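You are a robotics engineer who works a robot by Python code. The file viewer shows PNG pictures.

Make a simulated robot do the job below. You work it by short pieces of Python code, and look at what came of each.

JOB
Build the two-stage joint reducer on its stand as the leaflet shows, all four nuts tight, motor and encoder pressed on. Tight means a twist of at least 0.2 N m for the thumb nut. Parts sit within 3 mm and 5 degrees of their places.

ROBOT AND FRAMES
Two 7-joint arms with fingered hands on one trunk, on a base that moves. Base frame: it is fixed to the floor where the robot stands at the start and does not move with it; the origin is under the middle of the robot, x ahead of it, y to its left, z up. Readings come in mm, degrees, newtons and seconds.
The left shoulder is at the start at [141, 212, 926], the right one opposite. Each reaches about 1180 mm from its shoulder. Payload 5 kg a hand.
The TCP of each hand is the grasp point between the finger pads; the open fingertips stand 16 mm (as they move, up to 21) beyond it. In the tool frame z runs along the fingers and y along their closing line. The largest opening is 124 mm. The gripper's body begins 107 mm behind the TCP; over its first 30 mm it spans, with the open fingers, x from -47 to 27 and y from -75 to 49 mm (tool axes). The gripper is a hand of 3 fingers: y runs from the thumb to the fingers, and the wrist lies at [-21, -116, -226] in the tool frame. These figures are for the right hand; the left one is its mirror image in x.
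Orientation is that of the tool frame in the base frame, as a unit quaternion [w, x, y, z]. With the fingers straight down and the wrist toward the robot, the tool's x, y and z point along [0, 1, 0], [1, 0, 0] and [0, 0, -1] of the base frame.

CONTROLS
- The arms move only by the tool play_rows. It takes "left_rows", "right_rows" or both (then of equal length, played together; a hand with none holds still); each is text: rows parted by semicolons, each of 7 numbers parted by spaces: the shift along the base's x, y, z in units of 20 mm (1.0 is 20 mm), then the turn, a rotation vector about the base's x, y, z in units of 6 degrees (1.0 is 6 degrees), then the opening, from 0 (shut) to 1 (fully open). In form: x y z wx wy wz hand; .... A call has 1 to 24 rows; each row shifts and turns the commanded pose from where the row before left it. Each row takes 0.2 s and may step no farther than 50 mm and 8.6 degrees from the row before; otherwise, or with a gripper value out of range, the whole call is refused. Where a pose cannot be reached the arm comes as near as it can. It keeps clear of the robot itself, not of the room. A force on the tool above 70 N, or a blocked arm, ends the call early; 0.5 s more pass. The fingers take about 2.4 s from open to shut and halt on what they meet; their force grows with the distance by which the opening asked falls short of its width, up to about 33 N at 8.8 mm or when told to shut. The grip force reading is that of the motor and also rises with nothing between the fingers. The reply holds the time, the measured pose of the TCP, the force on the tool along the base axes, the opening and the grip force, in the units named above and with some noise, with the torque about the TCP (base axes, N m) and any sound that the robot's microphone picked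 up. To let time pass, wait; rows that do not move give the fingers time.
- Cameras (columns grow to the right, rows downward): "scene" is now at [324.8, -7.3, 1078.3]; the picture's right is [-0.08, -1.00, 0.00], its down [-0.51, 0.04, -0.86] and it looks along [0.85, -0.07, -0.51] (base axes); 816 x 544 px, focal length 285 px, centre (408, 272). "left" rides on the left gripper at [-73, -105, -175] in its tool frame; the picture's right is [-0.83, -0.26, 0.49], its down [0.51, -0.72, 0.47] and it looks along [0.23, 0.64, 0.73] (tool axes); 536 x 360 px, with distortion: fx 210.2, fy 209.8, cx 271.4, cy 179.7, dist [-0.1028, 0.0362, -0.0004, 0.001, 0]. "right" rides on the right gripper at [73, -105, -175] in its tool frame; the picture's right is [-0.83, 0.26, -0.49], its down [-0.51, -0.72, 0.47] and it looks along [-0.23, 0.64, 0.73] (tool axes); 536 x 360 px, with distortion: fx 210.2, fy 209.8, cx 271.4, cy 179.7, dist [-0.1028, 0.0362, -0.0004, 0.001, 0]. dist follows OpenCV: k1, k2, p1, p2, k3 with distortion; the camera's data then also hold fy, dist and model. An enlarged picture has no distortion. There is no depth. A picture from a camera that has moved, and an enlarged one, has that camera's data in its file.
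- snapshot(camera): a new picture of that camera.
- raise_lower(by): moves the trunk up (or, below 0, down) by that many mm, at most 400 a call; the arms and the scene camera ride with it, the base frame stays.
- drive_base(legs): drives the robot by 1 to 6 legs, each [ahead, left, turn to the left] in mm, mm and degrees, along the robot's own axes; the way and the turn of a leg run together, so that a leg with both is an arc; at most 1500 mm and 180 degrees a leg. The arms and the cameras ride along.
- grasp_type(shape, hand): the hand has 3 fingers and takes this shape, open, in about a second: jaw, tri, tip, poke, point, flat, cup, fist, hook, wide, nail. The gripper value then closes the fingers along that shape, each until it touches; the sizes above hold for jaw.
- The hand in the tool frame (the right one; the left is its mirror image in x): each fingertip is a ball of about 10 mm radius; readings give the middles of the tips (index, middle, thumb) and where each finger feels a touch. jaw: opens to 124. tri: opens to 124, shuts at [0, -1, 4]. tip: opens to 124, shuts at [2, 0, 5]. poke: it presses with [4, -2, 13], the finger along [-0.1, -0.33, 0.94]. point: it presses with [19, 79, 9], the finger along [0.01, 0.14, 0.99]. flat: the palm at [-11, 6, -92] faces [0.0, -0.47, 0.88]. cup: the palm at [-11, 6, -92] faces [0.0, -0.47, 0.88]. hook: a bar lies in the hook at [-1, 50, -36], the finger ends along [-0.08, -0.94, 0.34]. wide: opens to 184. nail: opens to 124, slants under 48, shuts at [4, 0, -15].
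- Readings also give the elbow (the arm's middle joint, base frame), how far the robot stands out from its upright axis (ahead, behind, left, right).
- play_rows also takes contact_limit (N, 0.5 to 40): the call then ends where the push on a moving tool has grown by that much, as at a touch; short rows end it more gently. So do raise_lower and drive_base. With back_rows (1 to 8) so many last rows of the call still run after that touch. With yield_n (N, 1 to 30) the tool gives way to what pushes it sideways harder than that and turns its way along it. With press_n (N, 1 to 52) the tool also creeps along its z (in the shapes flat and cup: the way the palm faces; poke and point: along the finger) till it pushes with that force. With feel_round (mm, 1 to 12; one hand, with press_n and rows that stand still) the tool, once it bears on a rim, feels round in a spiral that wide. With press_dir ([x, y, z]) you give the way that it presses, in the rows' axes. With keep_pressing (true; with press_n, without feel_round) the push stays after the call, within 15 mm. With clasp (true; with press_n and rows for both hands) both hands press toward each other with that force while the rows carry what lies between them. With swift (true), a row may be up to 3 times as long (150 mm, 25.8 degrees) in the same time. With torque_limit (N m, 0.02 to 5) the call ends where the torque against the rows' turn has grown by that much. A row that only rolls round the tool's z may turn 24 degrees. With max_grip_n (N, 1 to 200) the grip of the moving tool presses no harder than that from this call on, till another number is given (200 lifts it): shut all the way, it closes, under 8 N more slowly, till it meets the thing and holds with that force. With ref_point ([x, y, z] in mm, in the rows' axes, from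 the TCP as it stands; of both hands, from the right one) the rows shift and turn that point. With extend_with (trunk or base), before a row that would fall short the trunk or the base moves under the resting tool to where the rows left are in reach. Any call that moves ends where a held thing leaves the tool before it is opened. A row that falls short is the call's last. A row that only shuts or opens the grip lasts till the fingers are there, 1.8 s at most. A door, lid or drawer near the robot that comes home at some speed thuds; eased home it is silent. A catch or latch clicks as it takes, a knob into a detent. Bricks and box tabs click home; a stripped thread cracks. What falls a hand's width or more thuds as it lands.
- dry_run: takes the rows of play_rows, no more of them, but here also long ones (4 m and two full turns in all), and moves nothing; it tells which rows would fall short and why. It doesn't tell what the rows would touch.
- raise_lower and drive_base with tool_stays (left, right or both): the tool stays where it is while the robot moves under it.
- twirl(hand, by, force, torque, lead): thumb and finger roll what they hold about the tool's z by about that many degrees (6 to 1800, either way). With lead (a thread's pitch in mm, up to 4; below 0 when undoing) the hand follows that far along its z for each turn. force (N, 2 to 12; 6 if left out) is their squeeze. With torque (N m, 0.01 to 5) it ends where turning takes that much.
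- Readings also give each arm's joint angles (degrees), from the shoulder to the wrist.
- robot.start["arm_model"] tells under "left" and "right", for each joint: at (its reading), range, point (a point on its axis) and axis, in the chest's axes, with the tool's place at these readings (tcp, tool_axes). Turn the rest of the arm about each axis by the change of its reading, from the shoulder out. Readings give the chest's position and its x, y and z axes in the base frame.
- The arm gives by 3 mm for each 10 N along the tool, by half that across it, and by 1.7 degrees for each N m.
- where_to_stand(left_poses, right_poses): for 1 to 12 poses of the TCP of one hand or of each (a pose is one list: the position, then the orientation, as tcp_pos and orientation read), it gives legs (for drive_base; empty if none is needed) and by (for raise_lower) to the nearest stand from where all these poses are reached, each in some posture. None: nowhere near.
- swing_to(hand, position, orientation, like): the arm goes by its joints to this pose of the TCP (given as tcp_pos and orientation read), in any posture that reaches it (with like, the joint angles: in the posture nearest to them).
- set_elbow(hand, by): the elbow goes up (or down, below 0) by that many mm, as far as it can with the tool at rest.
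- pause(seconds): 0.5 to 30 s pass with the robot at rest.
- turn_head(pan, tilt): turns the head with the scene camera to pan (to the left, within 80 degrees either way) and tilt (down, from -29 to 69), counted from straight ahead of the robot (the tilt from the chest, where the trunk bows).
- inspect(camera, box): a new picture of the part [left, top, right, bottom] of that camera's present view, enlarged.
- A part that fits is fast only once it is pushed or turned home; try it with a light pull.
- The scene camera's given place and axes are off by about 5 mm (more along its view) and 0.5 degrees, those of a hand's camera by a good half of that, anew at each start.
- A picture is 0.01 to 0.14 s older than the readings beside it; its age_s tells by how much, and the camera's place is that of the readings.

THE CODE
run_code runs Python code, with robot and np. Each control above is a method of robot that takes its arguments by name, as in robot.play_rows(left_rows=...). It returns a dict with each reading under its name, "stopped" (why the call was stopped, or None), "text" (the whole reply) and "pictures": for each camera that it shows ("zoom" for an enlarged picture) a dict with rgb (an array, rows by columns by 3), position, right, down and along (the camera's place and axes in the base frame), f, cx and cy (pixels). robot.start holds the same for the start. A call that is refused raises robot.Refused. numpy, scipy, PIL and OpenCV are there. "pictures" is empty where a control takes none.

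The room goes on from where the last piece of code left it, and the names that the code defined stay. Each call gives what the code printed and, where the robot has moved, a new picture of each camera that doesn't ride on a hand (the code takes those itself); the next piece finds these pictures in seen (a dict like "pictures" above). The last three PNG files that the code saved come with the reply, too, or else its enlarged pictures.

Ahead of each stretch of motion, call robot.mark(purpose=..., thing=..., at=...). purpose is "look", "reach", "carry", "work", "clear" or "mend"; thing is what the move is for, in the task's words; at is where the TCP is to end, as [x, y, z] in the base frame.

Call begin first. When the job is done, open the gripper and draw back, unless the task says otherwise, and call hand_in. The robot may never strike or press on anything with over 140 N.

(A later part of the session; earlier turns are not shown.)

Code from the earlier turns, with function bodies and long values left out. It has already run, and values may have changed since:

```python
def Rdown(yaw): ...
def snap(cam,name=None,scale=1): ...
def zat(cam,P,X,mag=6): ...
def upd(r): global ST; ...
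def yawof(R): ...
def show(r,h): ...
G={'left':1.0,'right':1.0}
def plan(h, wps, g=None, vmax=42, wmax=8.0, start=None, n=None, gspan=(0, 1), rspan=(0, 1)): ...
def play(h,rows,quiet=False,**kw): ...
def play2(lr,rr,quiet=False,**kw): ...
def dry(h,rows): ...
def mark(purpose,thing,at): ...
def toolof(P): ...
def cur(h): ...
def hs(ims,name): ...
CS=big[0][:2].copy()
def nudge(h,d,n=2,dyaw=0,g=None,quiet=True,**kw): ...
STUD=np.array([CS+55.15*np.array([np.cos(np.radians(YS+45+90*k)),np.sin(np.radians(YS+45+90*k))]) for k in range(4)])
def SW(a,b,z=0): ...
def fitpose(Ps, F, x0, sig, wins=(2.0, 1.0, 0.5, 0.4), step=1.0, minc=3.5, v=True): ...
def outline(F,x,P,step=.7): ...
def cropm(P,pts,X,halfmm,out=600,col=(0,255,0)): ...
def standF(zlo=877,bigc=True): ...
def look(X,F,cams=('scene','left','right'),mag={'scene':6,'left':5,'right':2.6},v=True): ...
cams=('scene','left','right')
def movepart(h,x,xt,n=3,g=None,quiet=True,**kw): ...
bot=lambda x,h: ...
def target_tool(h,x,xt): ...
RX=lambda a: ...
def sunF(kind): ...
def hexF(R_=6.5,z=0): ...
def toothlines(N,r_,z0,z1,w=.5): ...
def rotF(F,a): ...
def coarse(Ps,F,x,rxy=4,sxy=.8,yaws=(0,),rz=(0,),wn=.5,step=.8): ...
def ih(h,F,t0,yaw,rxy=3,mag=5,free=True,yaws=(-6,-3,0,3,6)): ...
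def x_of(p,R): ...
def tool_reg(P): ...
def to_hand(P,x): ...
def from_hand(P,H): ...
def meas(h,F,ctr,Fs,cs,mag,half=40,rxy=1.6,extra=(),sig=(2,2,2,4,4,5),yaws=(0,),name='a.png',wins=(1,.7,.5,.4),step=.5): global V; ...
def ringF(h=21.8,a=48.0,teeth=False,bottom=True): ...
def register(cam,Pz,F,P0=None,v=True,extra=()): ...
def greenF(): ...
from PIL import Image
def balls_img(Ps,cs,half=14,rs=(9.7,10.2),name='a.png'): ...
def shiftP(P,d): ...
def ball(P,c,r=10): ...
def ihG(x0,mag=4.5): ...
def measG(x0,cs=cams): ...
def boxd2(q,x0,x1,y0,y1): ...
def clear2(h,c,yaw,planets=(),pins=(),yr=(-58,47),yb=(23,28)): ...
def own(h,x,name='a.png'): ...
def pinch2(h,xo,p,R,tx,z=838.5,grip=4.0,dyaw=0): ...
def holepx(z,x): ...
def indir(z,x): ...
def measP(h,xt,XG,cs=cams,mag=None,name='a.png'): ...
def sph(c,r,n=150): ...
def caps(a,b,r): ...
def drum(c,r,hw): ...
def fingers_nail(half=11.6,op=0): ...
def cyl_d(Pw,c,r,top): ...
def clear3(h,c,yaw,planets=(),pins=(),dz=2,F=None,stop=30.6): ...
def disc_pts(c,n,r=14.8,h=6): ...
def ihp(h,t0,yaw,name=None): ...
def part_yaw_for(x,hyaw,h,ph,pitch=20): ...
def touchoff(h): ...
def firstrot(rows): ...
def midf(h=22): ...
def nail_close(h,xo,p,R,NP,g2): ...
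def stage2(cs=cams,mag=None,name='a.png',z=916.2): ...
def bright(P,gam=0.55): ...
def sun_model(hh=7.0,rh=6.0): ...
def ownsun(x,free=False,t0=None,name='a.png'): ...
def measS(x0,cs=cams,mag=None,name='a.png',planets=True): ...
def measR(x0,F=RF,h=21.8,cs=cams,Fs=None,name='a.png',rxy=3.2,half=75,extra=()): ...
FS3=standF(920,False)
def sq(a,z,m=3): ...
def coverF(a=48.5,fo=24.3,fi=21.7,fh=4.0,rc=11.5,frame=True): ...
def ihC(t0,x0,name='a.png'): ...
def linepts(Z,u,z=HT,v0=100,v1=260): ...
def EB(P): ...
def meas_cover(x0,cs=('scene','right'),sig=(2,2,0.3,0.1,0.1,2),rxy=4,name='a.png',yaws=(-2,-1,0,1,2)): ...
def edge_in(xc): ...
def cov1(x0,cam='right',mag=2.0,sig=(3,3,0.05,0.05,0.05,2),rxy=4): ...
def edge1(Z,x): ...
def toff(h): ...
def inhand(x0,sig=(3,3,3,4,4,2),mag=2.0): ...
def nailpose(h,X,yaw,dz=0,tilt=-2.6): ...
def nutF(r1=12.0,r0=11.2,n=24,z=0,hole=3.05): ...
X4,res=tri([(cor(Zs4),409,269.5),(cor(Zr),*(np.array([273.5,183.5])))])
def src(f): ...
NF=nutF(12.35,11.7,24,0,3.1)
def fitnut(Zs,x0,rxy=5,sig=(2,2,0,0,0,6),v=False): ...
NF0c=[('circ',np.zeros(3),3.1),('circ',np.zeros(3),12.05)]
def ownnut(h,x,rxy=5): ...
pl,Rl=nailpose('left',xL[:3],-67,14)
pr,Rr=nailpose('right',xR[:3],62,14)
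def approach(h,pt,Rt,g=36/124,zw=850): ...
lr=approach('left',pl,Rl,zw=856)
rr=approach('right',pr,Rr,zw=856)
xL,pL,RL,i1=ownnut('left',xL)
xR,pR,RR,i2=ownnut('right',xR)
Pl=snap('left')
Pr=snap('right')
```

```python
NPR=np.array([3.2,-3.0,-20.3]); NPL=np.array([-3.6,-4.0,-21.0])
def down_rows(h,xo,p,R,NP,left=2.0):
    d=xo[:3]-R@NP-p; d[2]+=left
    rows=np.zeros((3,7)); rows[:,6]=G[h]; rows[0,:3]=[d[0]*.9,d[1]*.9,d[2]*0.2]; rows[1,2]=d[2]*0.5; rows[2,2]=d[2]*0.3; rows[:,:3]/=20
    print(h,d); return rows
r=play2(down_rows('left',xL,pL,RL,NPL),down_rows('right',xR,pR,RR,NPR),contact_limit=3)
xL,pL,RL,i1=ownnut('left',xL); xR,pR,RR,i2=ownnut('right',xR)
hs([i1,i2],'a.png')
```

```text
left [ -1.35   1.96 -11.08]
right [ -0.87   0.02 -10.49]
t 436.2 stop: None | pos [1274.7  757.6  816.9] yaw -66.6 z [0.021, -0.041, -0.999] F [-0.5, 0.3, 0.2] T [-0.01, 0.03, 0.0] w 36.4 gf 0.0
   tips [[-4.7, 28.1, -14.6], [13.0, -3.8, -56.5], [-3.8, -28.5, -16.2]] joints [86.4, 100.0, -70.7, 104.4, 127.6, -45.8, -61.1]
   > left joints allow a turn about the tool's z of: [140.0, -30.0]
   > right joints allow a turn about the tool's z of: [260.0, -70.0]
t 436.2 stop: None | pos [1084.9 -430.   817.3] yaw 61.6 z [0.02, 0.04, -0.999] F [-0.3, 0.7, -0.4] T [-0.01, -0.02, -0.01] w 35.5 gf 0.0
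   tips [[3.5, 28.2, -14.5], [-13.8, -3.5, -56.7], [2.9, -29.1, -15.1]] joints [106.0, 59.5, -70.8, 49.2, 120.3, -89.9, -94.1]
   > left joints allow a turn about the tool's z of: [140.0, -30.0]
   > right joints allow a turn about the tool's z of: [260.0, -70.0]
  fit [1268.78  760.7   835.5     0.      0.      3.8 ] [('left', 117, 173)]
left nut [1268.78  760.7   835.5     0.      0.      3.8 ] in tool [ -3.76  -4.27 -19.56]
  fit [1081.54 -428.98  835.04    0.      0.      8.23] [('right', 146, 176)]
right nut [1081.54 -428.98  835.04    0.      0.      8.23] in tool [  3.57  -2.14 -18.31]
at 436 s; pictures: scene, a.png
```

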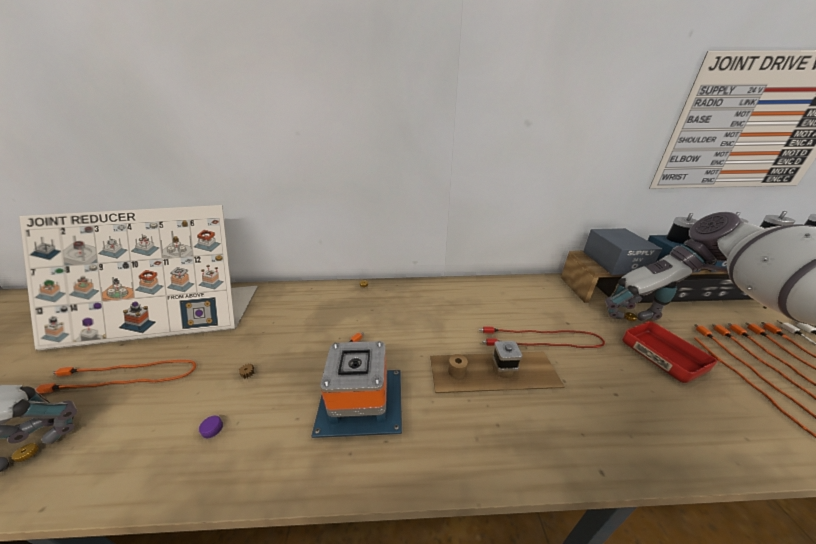

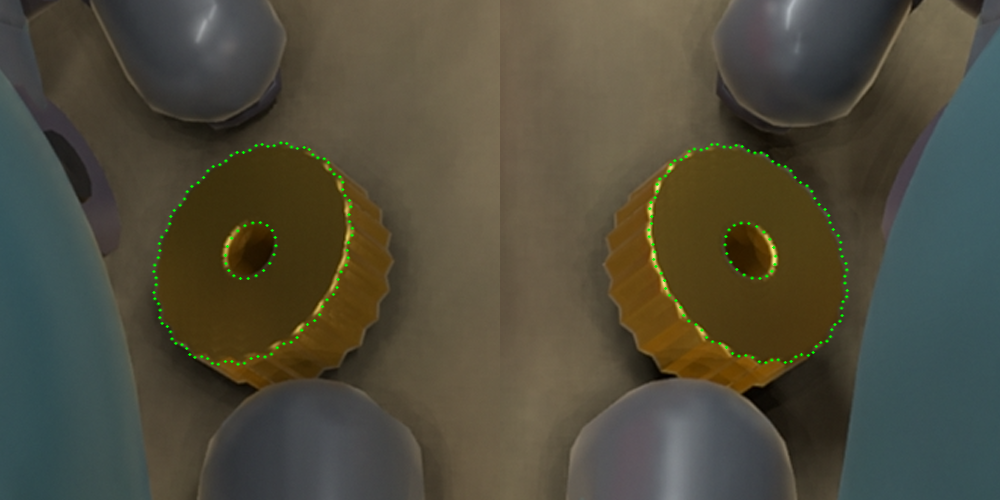

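```python
r=nail_close('left',xL,pL,RL,NPL,20/124); show(r,'left')
r=nail_close('right',xR,pR,RR,NPR,20/124); show(r,'right')
xL,pL,RL,i1=ownnut('left',xL); xR,pR,RR,i2=ownnut('right',xR)
hs([i1,i2],'a.png')
```

```text
touch-tip idx None thumb [-0.5 -1.7 11.1] gf 0.1 w 36.4 tips [ -4.7  28.1 -14.6] [ -2.8 -27.7 -16.9]
touch-tip idx [ 0.5 -7.9 -0.6] thumb [2.2 7.2 3.2] gf 10.5 w 21.6 tips [ -5.1  18.5 -15. ] [ -3.6 -21.8 -18. ]
t 439.2 stop: None | pos [1273.3  757.9  813.7] yaw -66.7 z [0.018, -0.037, -0.999] F [-0.2, 1.1, 2.1] T [0.02, 0.0, 0.03] w 21.6 gf 10.5
   tips [[-5.1, 18.5, -15.0], [12.8, -4.1, -62.7], [-3.6, -21.8, -18.0]] joints [86.2, 99.9, -70.9, 104.3, 127.6, -45.5, -61.3]
   > left_mean force: [-0.3, 0.63, 3.07]
   > left_touch: [[-4.6, 10.6, -15.6], -, [-1.4, -14.6, -14.8]]
   > right_mean force: [-0.1, -0.15, 0.15]
   > left joints allow a turn about the tool's z of: [140.0, -30.0]
touch-tip idx None thumb [0.2 0.5 8.5] gf 0.1 w 35.5 tips [  3.5  28.2 -14.5] [  2.9 -29.1 -15.1]
touch-tip idx [-2.5 -6.2 -1.1] thumb [-1.2  4.4  5. ] gf 8.6 w 21.3 tips [  5.5  17.4 -14.6] [  3.2 -21.8 -17.6]
t 442.1 stop: None | pos [1083.5 -429.2  813.4] yaw 61.5 z [0.019, 0.043, -0.999] F [-1.3, -0.1, 3.6] T [-0.03, -0.02, 0.0] w 21.3 gf 8.6
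   tips [[5.5, 17.4, -14.6], [-13.0, -5.3, -59.4], [3.2, -21.8, -17.6]] joints [105.6, 59.6, -70.6, 49.6, 120.3, -89.5, -94.1]
   > left_mean force: [0.29, 0.08, 3.5]
   > left_touch: [[-7.6, 12.3, -10.9], -, [-2.4, -14.5, -14.7]]
   > right_mean force: [-0.23, -0.61, 3.05]
   > right_touch: [[3.0, 11.2, -15.7], -, [2.0, -17.4, -12.6]]
   > right joints allow a turn about the tool's z of: [260.0, -80.0]
  fit [1269.37  760.52  835.5     0.      0.      1.8 ] [('left', 119, 154)]
left nut [1269.37  760.52  835.5     0.      0.      1.8 ] in tool [ -2.74  -2.98 -19.93]
  fit [1080.77 -430.17  835.04    0.      0.      5.92] [('right', 122, 157)]
right nut [1080.77 -430.17  835.04    0.      0.      5.92] in tool [  1.76  -2.69 -21.54]
at 442 s; pictures: scene, a.png
```

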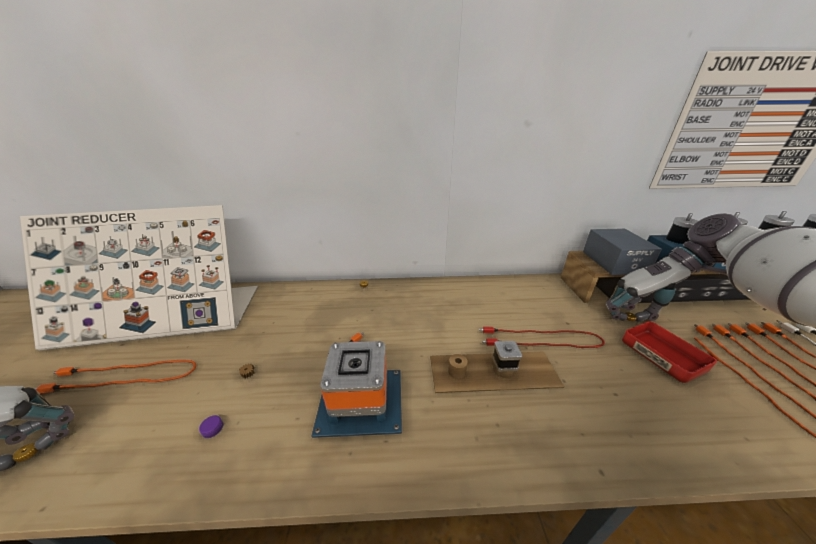

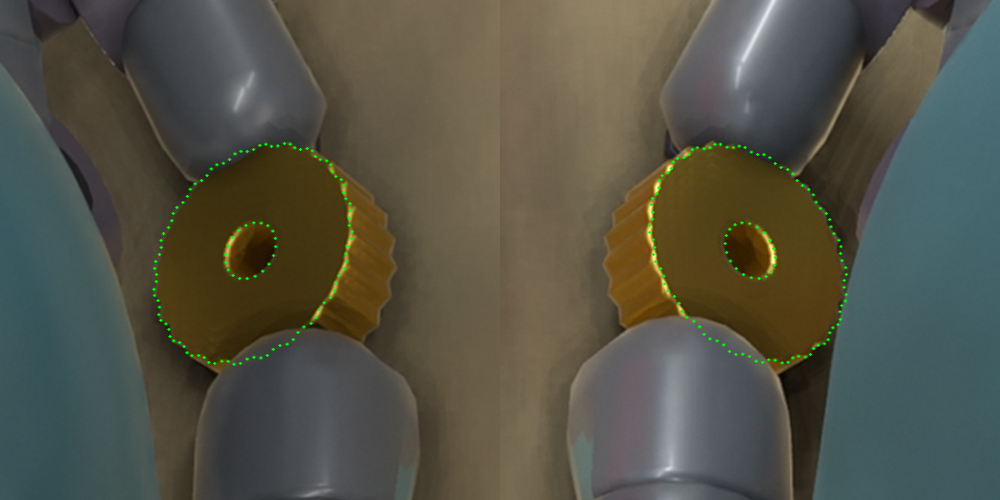

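```python
mark('carry','thumb nuts',SW(-38.9,-38.9,935))
g2=20/124
rows=np.array([[0,0,z/20,0,0,0,g2] for z in (3,7,8)])
r=play2(rows,rows,max_grip_n=200)
touchoff('left'); touchoff('right')
def ihnut(h,t0,yaw0=None,sig=(2,2,2,8,8,6)):
    # nut in hand from the hand's own camera; t0 = guess of its top centre in the tool frame
    P0=snap(h); p,R=toolof(P0); X=p+R@np.array(t0); z=zat(h,P0,X,6)
    x=fitnut([z],np.r_[X,0,0,0],3)
    FF=NF+nutF(12.35,11.7,24,-9,0)
    x=fitpose([z],NF,x,sig,wins=(1.2,0.8,0.5,0.35),step=0.5,v=True)
    t=R.T@(x[:3]-p); print(h,'nut',x,'in tool',t)
    return x,t,cropm(z,outline(NF,x,z,1),x[:3],26,500)
xL,tL,i1=ihnut('left',[-2.7,-3,-20]); xR,tR,i2=ihnut('right',[2.2,-2.7,-20.5]); hs([i1,i2],'a.png')
```

```text
t 443.2 stop: None | pos [1275.5  759.   831.6] yaw -66.6 z [0.019, -0.041, -0.999] F [0.5, -0.1, -0.5] T [0.04, 0.02, 0.01] w 20.4 gf 1.4
   tips [[-5.2, 19.0, -14.5], [13.4, -4.8, -61.9], [-2.1, -23.1, -17.3]] joints [86.7, 100.5, -69.4, 104.7, 127.4, -47.1, -60.1]
   > left_touch: [[-4.2, 10.8, -14.2], -, [-1.6, -14.2, -15.5]]
   > right_touch: [[3.4, 11.4, -14.5], -, [1.1, -13.8, -16.1]]
   > left joints allow a turn about the tool's z of: [140.0, -30.0]
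   > right joints allow a turn about the tool's z of: [260.0, -80.0]
t 443.2 stop: None | pos [1085.3 -429.   831. ] yaw 61.7 z [0.02, 0.04, -0.999] F [-0.8, 0.2, -0.7] T [-0.03, -0.03, -0.02] w 19.3 gf 1.0
   tips [[5.0, 18.8, -14.0], [-13.2, -3.7, -62.1], [2.8, -23.0, -15.3]] joints [106.5, 59.9, -70.0, 50.2, 119.8, -90.5, -92.9]
   > left_touch: [[-4.2, 10.8, -14.2], -, [-1.6, -14.2, -15.5]]
   > right_touch: [[3.4, 11.4, -14.5], -, [1.1, -13.8, -16.1]]
   > left joints allow a turn about the tool's z of: [140.0, -30.0]
   > right joints allow a turn about the tool's z of: [260.0, -80.0]
touch-tip idx [ 1.  -8.2  0.3] thumb [0.5 8.9 1.8] gf 1.4 w 20.4 tips [ -5.2  19.  -14.5] [ -2.1 -23.1 -17.3]
touch-tip idx [-1.6 -7.4 -0.5] thumb [-1.7  9.2 -0.8] gf 1.0 w 19.3 tips [  5.   18.8 -14. ] [  2.8 -23.  -15.3]
  fit [1271.34  760.45  849.38    1.14    1.54    0.87] [('left', 142, 167)]
left nut [1271.34  760.45  849.38    1.14    1.54    0.87] in tool [ -2.02  -2.6  -18.46]
  fit [1082.52 -428.55  850.27   -1.41    1.05    5.9 ] [('right', 129, 159)]
right nut [1082.52 -428.55  850.27   -1.41    1.05    5.9 ] in tool [  1.26  -2.54 -20.3 ]
at 443 s; pictures: scene, a.png
```

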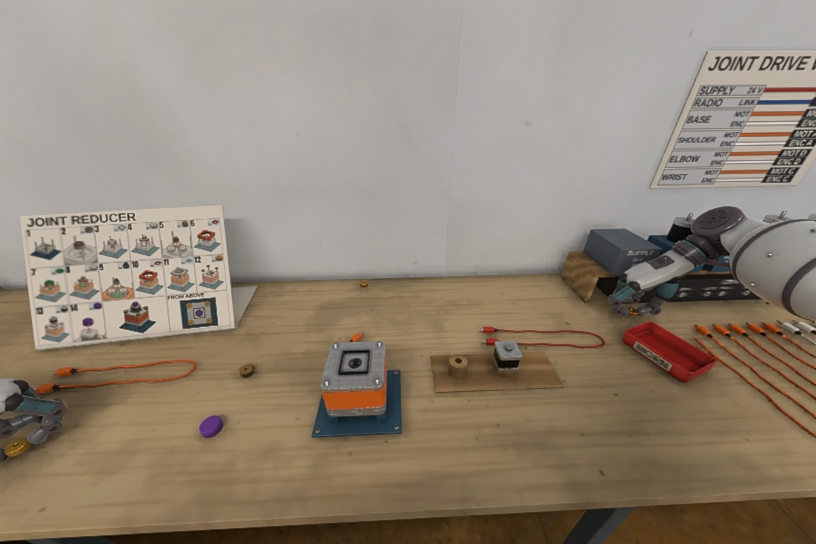

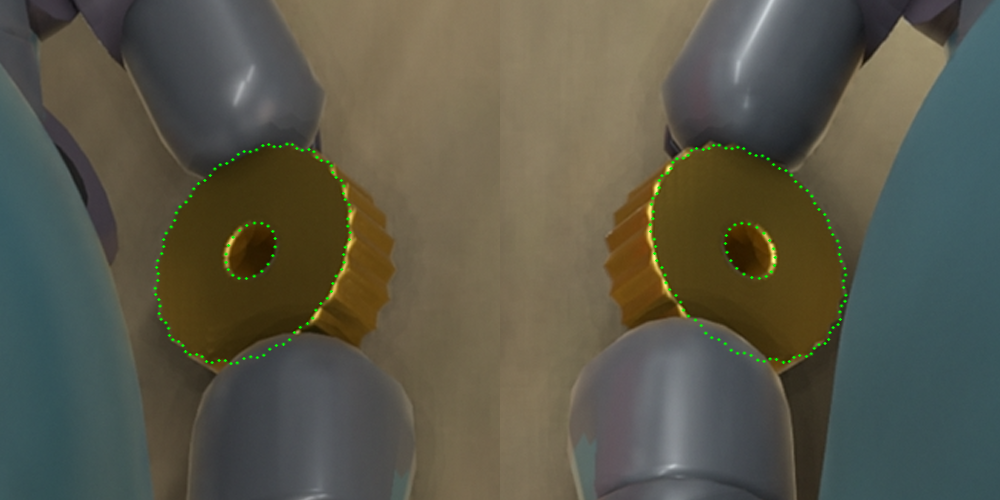

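```python
g2=16.7/124
rows=np.array([[0,0,0,0,0,0,g2]]*2)
r=play('left',rows)
touchoff('left')
xL,tL,i1=ihnut('left',tL); Image.fromarray(i1).save('a.png')
```

```text
t 444.3 stop: None | pos [1275.6  758.9  831.3] yaw -66.6 z [0.019, -0.041, -0.999] F [-0.1, -0.2, 0.7] T [-0.02, 0.02, -0.03] w 18.5 gf 9.5
   tips [[-5.0, 18.0, -14.4], [12.8, -3.9, -69.3], [-2.1, -21.6, -16.8]] joints [86.6, 100.5, -69.4, 104.7, 127.4, -47.1, -60.1]
   > left_mean force: [0.05, 0.02, -0.57]
   > left_touch: [[-6.4, 11.0, -15.5], -, [-2.1, -13.3, -17.6]]
   > right_mean force: [0.19, 0.01, -0.19]
   > right_touch: [[3.2, 10.2, -14.5], -, [1.3, -13.2, -16.1]]
   > left joints allow a turn about the tool's z of: [140.0, -30.0]
touch-tip idx [-1.4 -7.  -1.1] thumb [ 0.   8.3 -0.8] gf 9.5 w 18.5 tips [ -5.   18.  -14.4] [ -2.1 -21.6 -16.8]
  fit [1271.36  760.25  849.78   -0.73    1.44   -3.27] [('left', 128, 145)]
left nut [1271.36  760.25  849.78   -0.73    1.44   -3.27] in tool [ -2.16  -2.58 -19.07]
at 444 s; pictures: scene, a.png
```

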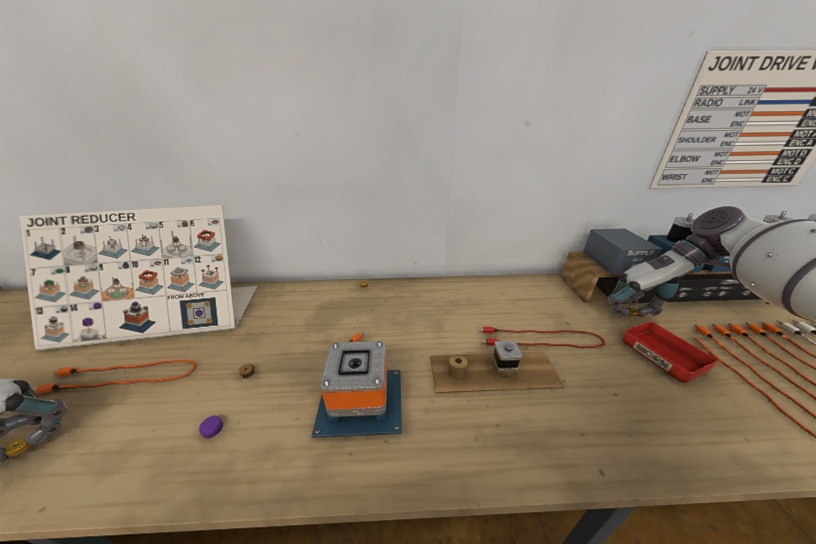

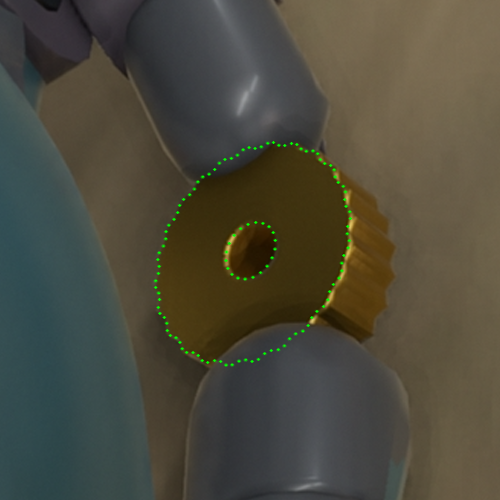

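```python
r=play('right',rows,quiet=True); touchoff('right')
xR,tR,i2=ihnut('right',tR)
S1=np.array(SW(-38.9,-38.9,934.5)); print(S1, STUD)
xt=np.r_[S1[:2],934.5+12+7,0,0,xL[5]-0.6]
pt,Rt=target_tool('left',xL,xt); print(pt,yawof(Rt),Rt[:,2])
mark('carry','thumb nut',pt)
p,R=cur('left')
lr=plan('left',[(p+[-15,-50,50],R),(np.r_[p[:2]*0.4+pt[:2]*0.6,950],Rt),(pt+[6,25,16],Rt),(pt,Rt)],vmax=36)
p2,R2=cur('right'); po=np.array([1135,55,938.]); Ro=Rdown(66)@RX(-2.6)
rr=plan('right',[(p2+[-3,2,35],R2),(p2+[-15,70,85],R2),(np.array([1105,-120,938]),Ro),(po,Ro)],n=len(lr))
print(len(lr),dry('left',lr),dry('right',rr))
print(np.round(np.c_[np.cumsum(lr[:,:3],0)*20+p,np.cumsum(rr[:,:3],0)*20+p2]))
```

```text
touch-tip idx [-2.3 -6.7 -0.1] thumb [-2.8  8.2  0.9] gf 3.9 w 17.4 tips [  4.9  17.9 -14.1] [  4.1 -22.2 -16.8]
  fit [1081.45 -429.06  850.98   -0.7     1.4    -7.61] [('right', 122, 156)]
right nut [1081.45 -429.06  850.98   -0.7     1.4    -7.61] in tool [  1.93  -3.49 -21.26]
[1092.7   231.73  934.5 ] [[1194.26  274.4 ]
 [1122.05  303.88]
 [1092.57  231.67]
 [1164.78  202.2 ]]
[1096.53  229.63  934.63] -67.24899875674531 [ 0.04 -0.03 -1.  ]
23 True True
[[1274.  756.  833. 1085. -426.  833.]
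 [1273.  750.  840. 1084. -426.  842.]
 [1270.  740.  852. 1083. -425.  856.]
 [1265.  726.  868. 1081. -422.  871.]
 [1259.  706.  882. 1077. -407.  889.]
 [1251.  680.  894. 1072. -378.  907.]
 [1241.  651.  906. 1070. -349.  916.]
 [1231.  620.  918. 1072. -321.  922.]
 [1219.  588.  927. 1075. -291.  926.]
 [1208.  555.  936. 1080. -260.  930.]
 [1196.  522.  942. 1085. -228.  933.]
 [1185.  489.  947. 1091. -196.  936.]
 [1173.  456.  950. 1097. -165.  937.]
 [1162.  424.  950. 1103. -133.  938.]
 [1150.  391.  950. 1108. -102.  938.]
 [1137.  358.  950. 1113.  -72.  938.]
 [1125.  325.  951. 1118.  -41.  938.]
 [1115.  294.  951. 1123.  -12.  938.]
 [1107.  270.  951. 1127.   12.  938.]
 [1102.  252.  950. 1131.   31.  938.]
 [1099.  239.  943. 1133.   44.  938.]
 [1097.  232.  937. 1135.   52.  938.]
 [1097.  230.  935. 1135.   55.  938.]]
at 445 s; pictures: scene, 2420_zoom.png
```

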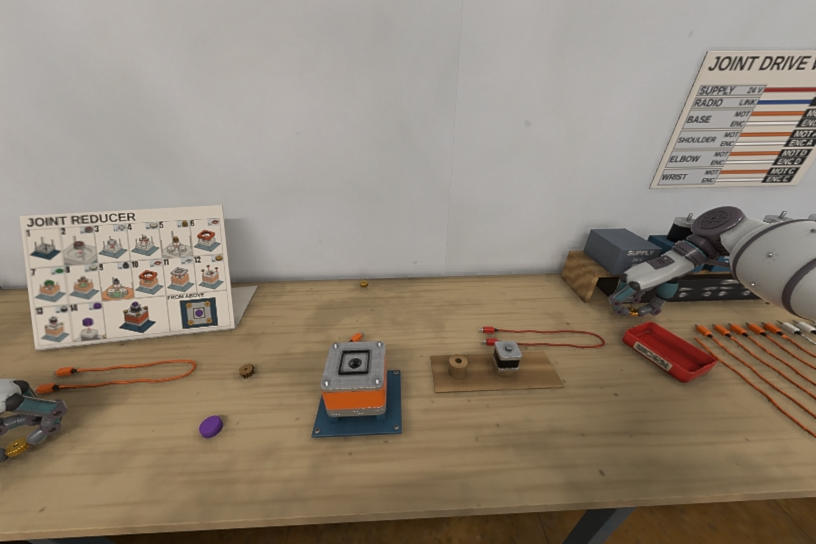

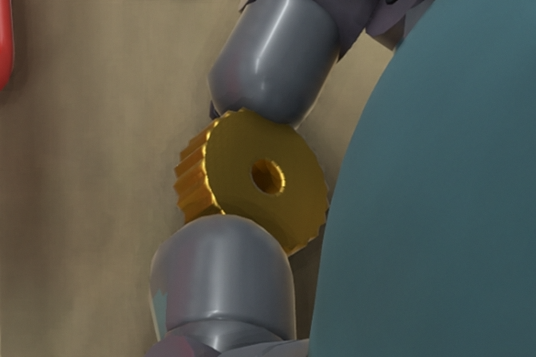

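```python
r=play2(lr,rr)
touchoff('left'); touchoff('right')
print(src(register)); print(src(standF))
NFS=NF+[('circ',np.array([0,0,-9.]),12.05,'front')]
def measN(h,x0,S,cs=cams,sig=(2,2,2,4,4,5),rxy=3,name='a.png',half=30):
    ctr=np.r_[CS[:2],915]
    L=look(ctr,FS3,cams=cs,mag={'scene':4,'left':2.0,'right':2.0},v=False)
    Zs=[]
    for c in cs:
        P0=L[c+'0']; z=zat(c,P0,np.array(x0[:3]),6); Zs.append(z)
    return L,Zs
L,Zs=measN('left',xt,S1)
hs([cropm(Z,[],xt[:3]-[0,0,10],40,600) for Z in Zs],'a.png')
```

```text
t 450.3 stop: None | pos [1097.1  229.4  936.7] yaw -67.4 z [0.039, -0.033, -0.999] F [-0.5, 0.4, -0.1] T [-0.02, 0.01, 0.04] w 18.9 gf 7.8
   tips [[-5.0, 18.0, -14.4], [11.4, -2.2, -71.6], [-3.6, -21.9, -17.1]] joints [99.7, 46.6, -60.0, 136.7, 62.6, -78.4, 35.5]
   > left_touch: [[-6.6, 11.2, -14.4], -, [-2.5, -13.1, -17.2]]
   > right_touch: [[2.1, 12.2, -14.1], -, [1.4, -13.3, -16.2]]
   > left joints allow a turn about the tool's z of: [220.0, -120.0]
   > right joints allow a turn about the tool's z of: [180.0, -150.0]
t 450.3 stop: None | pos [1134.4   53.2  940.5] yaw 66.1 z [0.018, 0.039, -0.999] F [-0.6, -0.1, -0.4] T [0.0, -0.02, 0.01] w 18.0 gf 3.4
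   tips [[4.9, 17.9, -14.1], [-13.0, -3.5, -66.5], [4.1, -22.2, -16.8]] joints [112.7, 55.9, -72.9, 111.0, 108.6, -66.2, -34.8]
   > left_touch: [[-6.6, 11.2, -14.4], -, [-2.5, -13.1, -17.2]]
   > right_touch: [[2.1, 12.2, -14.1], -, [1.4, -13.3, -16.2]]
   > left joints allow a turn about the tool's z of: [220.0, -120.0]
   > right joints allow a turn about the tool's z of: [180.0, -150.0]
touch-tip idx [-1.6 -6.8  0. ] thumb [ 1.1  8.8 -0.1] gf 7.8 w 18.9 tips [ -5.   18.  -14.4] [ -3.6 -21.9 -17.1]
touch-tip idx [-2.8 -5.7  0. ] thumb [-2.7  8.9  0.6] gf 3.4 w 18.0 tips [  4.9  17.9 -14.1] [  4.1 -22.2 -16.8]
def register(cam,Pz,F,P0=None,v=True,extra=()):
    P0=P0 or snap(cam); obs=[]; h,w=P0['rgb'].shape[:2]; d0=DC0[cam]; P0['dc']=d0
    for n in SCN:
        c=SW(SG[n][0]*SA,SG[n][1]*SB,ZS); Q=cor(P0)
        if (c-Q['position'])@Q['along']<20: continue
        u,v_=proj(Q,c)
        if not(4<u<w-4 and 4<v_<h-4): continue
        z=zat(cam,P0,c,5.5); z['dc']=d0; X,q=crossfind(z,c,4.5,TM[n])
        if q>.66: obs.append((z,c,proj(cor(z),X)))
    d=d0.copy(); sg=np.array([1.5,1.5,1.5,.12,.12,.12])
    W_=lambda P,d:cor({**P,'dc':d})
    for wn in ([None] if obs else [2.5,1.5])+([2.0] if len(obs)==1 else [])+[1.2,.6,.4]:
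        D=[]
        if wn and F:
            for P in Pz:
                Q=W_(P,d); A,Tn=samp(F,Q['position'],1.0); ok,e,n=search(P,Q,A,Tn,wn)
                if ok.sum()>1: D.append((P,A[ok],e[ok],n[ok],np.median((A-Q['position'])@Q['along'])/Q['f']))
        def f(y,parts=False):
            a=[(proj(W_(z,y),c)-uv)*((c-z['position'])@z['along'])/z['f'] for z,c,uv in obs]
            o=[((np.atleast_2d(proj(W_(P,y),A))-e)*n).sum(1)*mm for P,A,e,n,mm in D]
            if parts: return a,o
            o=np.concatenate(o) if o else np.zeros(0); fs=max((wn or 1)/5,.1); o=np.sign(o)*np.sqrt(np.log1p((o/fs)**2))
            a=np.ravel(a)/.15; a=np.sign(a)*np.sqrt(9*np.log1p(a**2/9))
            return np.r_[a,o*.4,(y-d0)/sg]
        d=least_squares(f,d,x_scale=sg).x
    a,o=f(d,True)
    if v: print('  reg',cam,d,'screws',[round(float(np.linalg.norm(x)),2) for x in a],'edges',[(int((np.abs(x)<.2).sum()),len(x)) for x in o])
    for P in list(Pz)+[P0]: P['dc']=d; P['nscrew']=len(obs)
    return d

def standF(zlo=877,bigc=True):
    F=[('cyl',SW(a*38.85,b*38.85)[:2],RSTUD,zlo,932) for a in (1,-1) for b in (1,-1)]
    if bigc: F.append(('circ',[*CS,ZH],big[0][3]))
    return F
at 450 s; pictures: scene, a.png
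```

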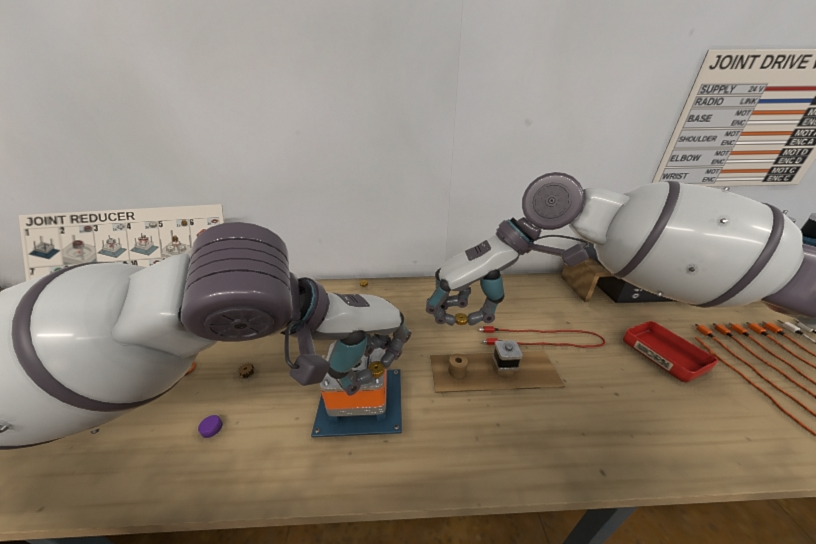

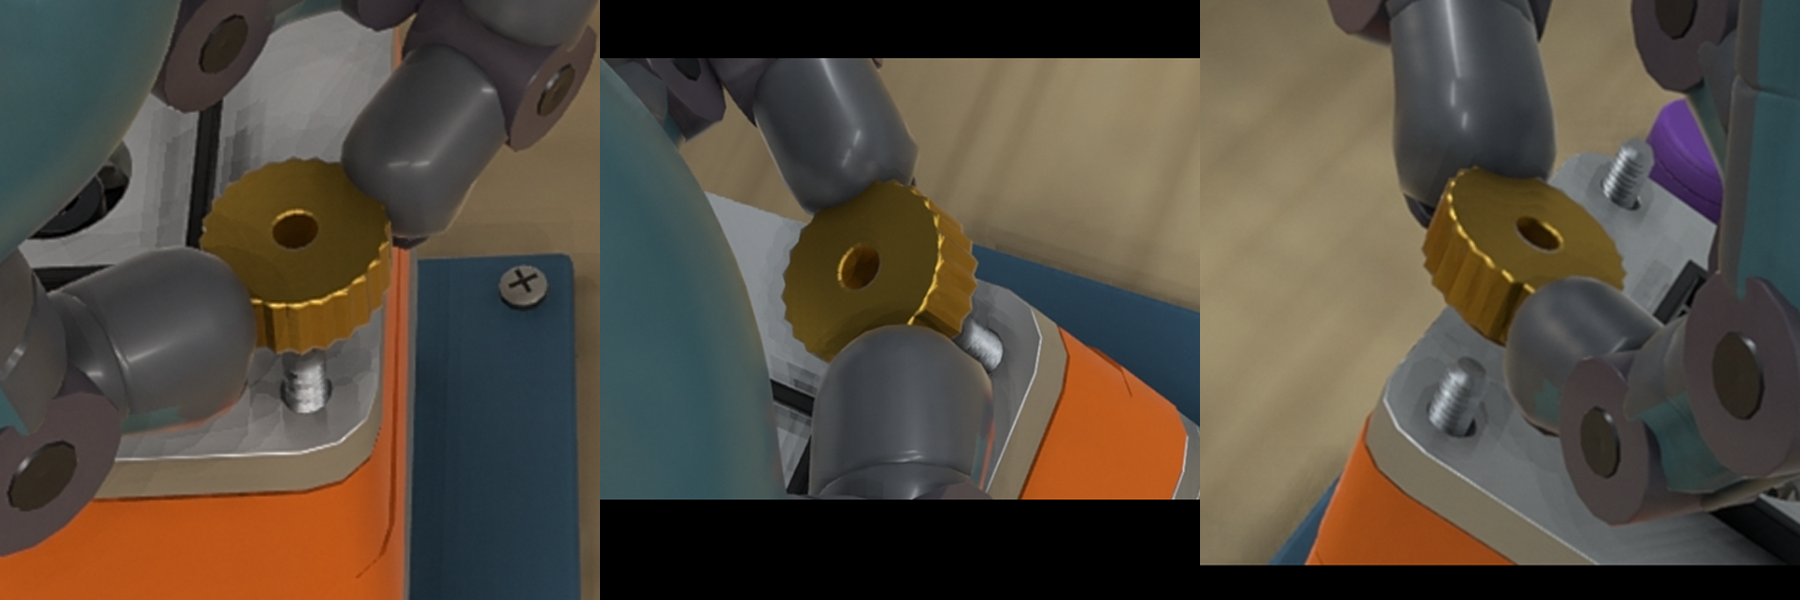

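```python
print(['dc' in Z for Z in Zs],[L[c+'0']['nscrew'] for c in cams]); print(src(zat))
for Z,c in zip(Zs,cams): Z['dc']=L[c+'0']['dc']
def fitN(Zs,x0,rxy=3,sig=(2,2,2,4,4,5),rz=(-3,-1.5,0,1.5,3)):
    x=coarse(Zs,NF0c,np.array(x0,float),rxy=rxy,sxy=0.6,rz=rz)
    x=fitpose(Zs,NF0c,x,(2,2,2,3,3,0),v=False)
    x=coarse(Zs,NF,x,rxy=0.3,sxy=0.3,yaws=np.arange(-7,8,1.0),wn=0.25,step=0.5)
    return fitpose(Zs,NF,x,sig,wins=(0.8,0.5,0.35),step=0.5,v=True)
xn=fitN(Zs,xt); print('bottom',bot(xn,12),'off',bot(xn,12)[:2]-S1[:2])
SFm=[('cyl',np.zeros(2),2.95,-9,-2.0),('circ',np.zeros(3),2.0)]
ims=[]
for Z in Zs:
    a=outline(NF,xn,Z,1); b=outline(SFm,np.r_[S1,0,0,0],Z,0.5)
    ims.append(cropm(Z,np.vstack([a,b]),xt[:3]-[0,0,14],26,640))
hs(ims,'a.png')
```

```text
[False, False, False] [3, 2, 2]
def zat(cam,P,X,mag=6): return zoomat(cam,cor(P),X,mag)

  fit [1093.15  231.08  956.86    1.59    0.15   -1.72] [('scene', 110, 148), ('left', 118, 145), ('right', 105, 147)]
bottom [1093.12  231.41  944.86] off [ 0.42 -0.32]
at 450 s; pictures: a.png
```

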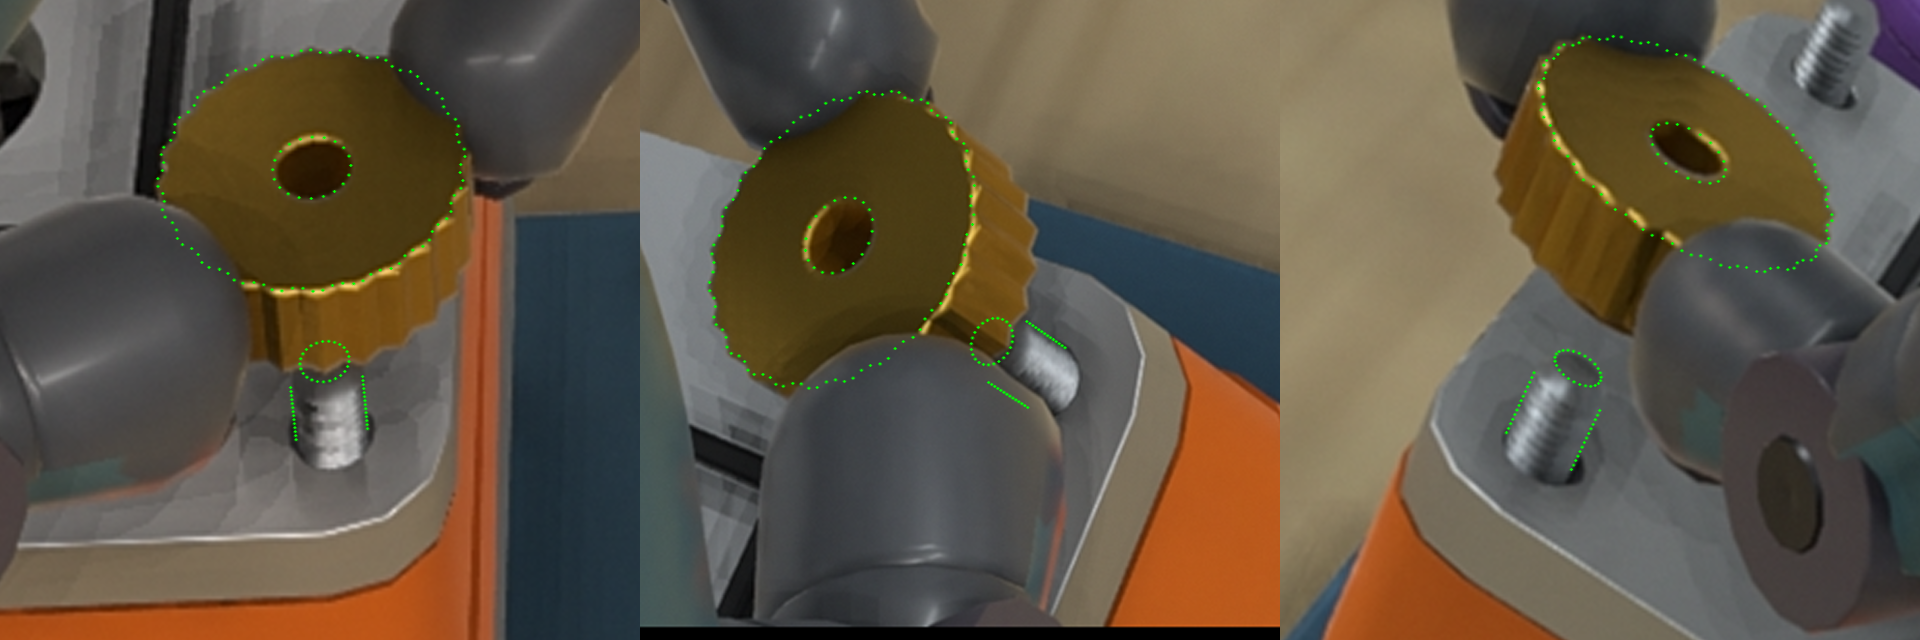

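```python
def measN(x0,S,cs=cams,rxy=3,name='a.png',rz=(-3,-1.5,0,1.5,3),sig=(2,2,2,4,4,5)):
    ctr=np.r_[CS[:2],915]
    L=look(ctr,FS3,cams=cs,mag={'scene':4,'left':2.0,'right':2.0},v=False); Zs=[]
    for c in cs:
        P0=L[c+'0']; z=zat(c,P0,np.array(x0[:3]),6); z['dc']=P0['dc']; Zs.append(z)
    xn=fitN(Zs,x0,rxy,sig,rz); b=bot(xn,12)
    print('screws',[L[c+'0']['nscrew'] for c in cs],'bottom',b,'off',b[:2]-S[:2])
    hs([cropm(Z,np.vstack([outline(NF,xn,Z,1),outline(SFm,np.r_[S,0,0,0],Z,0.5)]),xn[:3]-[0,0,8],26,560) for Z in Zs],name)
    return xn
xt=np.r_[S1[:2],934.5+12+1.5,0,0,xn[5]]
r=movepart('left',xn,xt,n=3)
xn=measN(xt,S1)
```

```text
fit [1092.    231.75  947.7    -1.55    0.75   -2.02] [('scene', 97, 149), ('left', 113, 146), ('right', 114, 144)]
screws [3, 2, 2] bottom [1091.85  231.42  935.71] off [-0.85 -0.3 ]
at 451 s; pictures: scene, a.png
```

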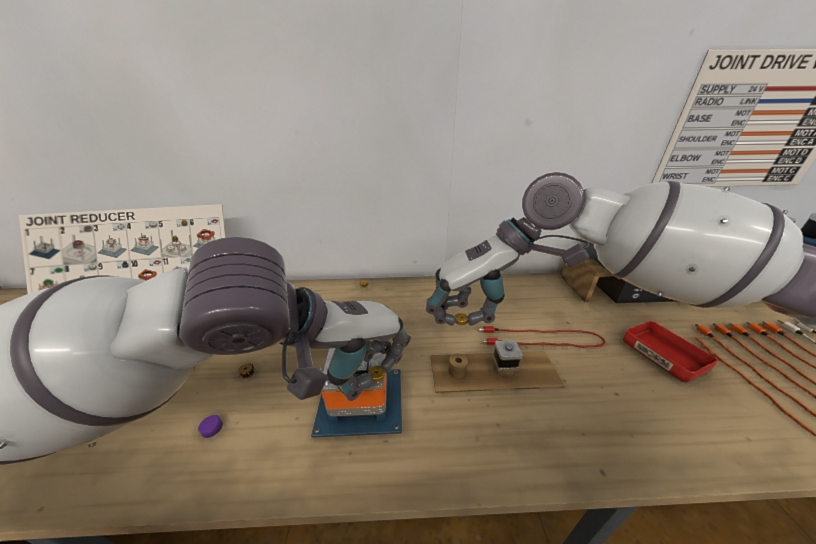

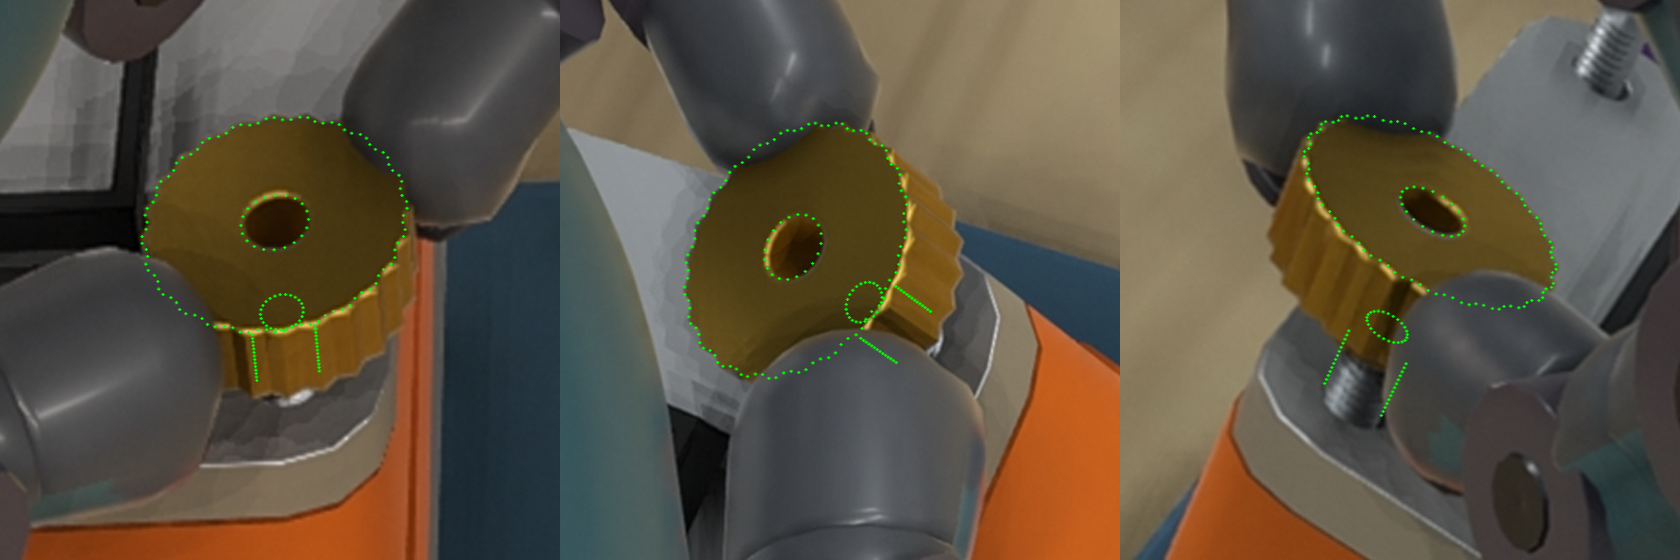

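```python
mark('carry','thumb nut',cur('left')[0]-[0,0,4])
x0=xn.copy(); x0[3:5]*=0.6
xt=np.r_[S1[:2],xn[2]-0.6,0,0,xn[5]]; xt[:2]=xn[:2]+0.9*(xt[:2]-xn[:2])
r=movepart('left',x0,xt,n=1)
r=nudge('left',[0,0,-7],n=5,contact_limit=2.0,quiet=False)
p,R=cur('left'); xg=np.r_[S1[:2],(p+R@tL)[2]+1,0,0,xn[5]]
xn=measN(xg,S1)
```

```text
t 453.3 stop: stopped in row 5 (left hand): the force on the tool changed by as much as was asked; the commanded pose now lies on the row's line, as far along as the tool got | pos [1097.   230.3  921.5] yaw -67.5 z [0.05, -0.045, -0.998] F [-0.3, 0.7, -2.1] T [-0.01, -0.03, -0.02] w 18.8 gf 8.1
   tips [[-4.5, 18.0, -14.0], [11.4, -2.2, -71.6], [-3.6, -21.9, -17.1]] joints [97.9, 47.1, -60.6, 137.2, 60.0, -77.0, 35.2]
   > left_touch: [[-6.6, 10.7, -15.4], -, [-2.5, -14.5, -15.9]]
   > right_touch: [[1.5, 11.6, -13.8], -, [2.6, -13.2, -16.1]]
   > left joints allow a turn about the tool's z of: [220.0, -110.0]
   > stopped in row 5 (left hand): the force on the tool changed by as much as was asked; the commanded pose now lies on the row's line, as far along as the tool got
  fit [1092.91  231.84  942.09   -0.28    1.35   -2.49] [('scene', 120, 155), ('left', 128, 152), ('right', 106, 145)]
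screws [3, 2, 2] bottom [1092.63  231.78  930.1 ] off [-0.07  0.05]
at 453 s; pictures: scene, a.png
```

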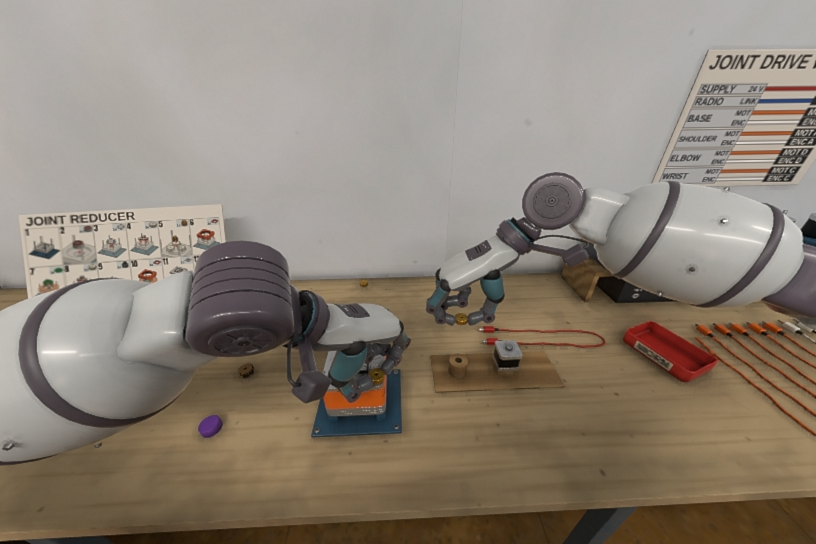

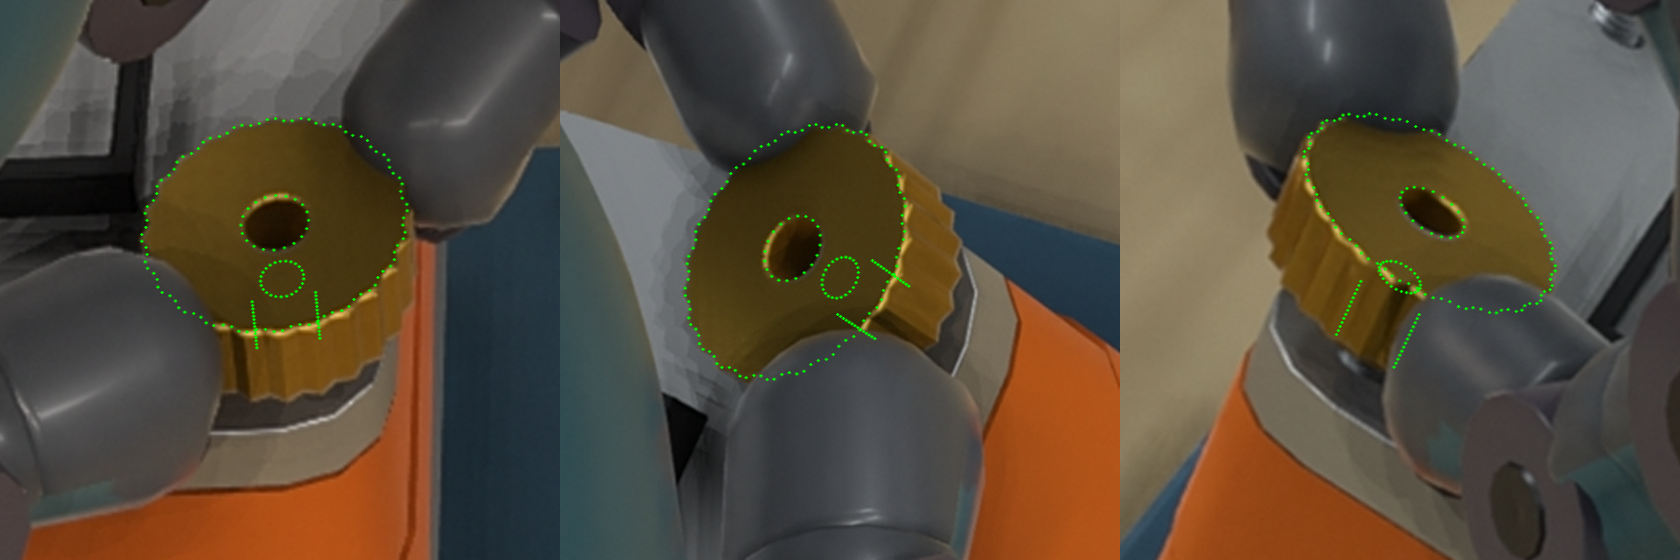

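```python
mark('work','thumb nut',cur('left')[0]-[0,0,5])
r=robot.twirl(hand='left',by=360,force=6,lead=1.0,torque=0.15); upd(r); print(r['text'][:1500])
xn2=measN(xn-[0,0,0.7,0,0,0],S1)
```

```text
time_s: 477.7
left_tcp_pos: [1097.2, 229.9, 921.2]
left_orientation: [0.027, 0.98, 0.195, 0.02]
left_ft_force: [-0.2, 0.4, 0.9]
left_ft_torque: [-0.01, 0.0, -0.01]
left_grip_width: 27.2
left_finger_force: 0.1
left_shape: nail
left_fingertips: [[-4.6, 23.5, -14.4], [13.1, -3.8, -62.2], [-3.5, -25.4, -17.6]]
left_joint angles: [97.8, 47.0, -60.6, 137.2, 59.9, -77.0, 35.2]
left_elbow: [1132.8, 766.7, 996.0]
right_tcp_pos: [1134.4, 53.0, 940.5]
right_orientation: [0.005, 0.207, 0.978, 0.021]
right_ft_force: [-0.2, -0.2, -0.9]
right_ft_torque: [0.02, 0.0, 0.01]
right_grip_width: 18.0
right_finger_force: 3.3
right_shape: nail
right_fingertips: [[4.9, 17.9, -14.1], [-13.0, -3.5, -66.5], [4.1, -22.2, -16.8]]
right_touch: [[1.6, 11.4, -13.3], -, [1.6, -12.8, -16.7]]
right_joint angles: [112.7, 55.9, -72.9, 111.0, 108.6, -66.2, -34.8]
right_elbow: [724.0, -282.2, 1087.2]
trunk travel left (down, up): [-325.0, 238.0]
robot x, y, heading: [563.0, 395.2, -19.8]
stands out: [731.0, 289.0, 630.0, 677.0]
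chest position: [631.0, 373.8, 1144.2]
chest axes: [[0.7817, -0.2828, -0.5558], [0.3402, 0.9404, 0.0], [0.5227, -0.189, 0.8313]]
head pan, tilt: [-4.5, 31.0]
fingers rolled: 360.0
strokes: 12
  fit [1092.81  231.69  940.82   -0.27    1.65   -2.92] [('scene', 135, 178), ('left', 143, 160), ('right', 137, 182)]
screws [3, 2, 2] bottom [1092.46  231.63  928.83] off [-0.24 -0.1 ]
at 478 s; pictures: scene, a.png
```

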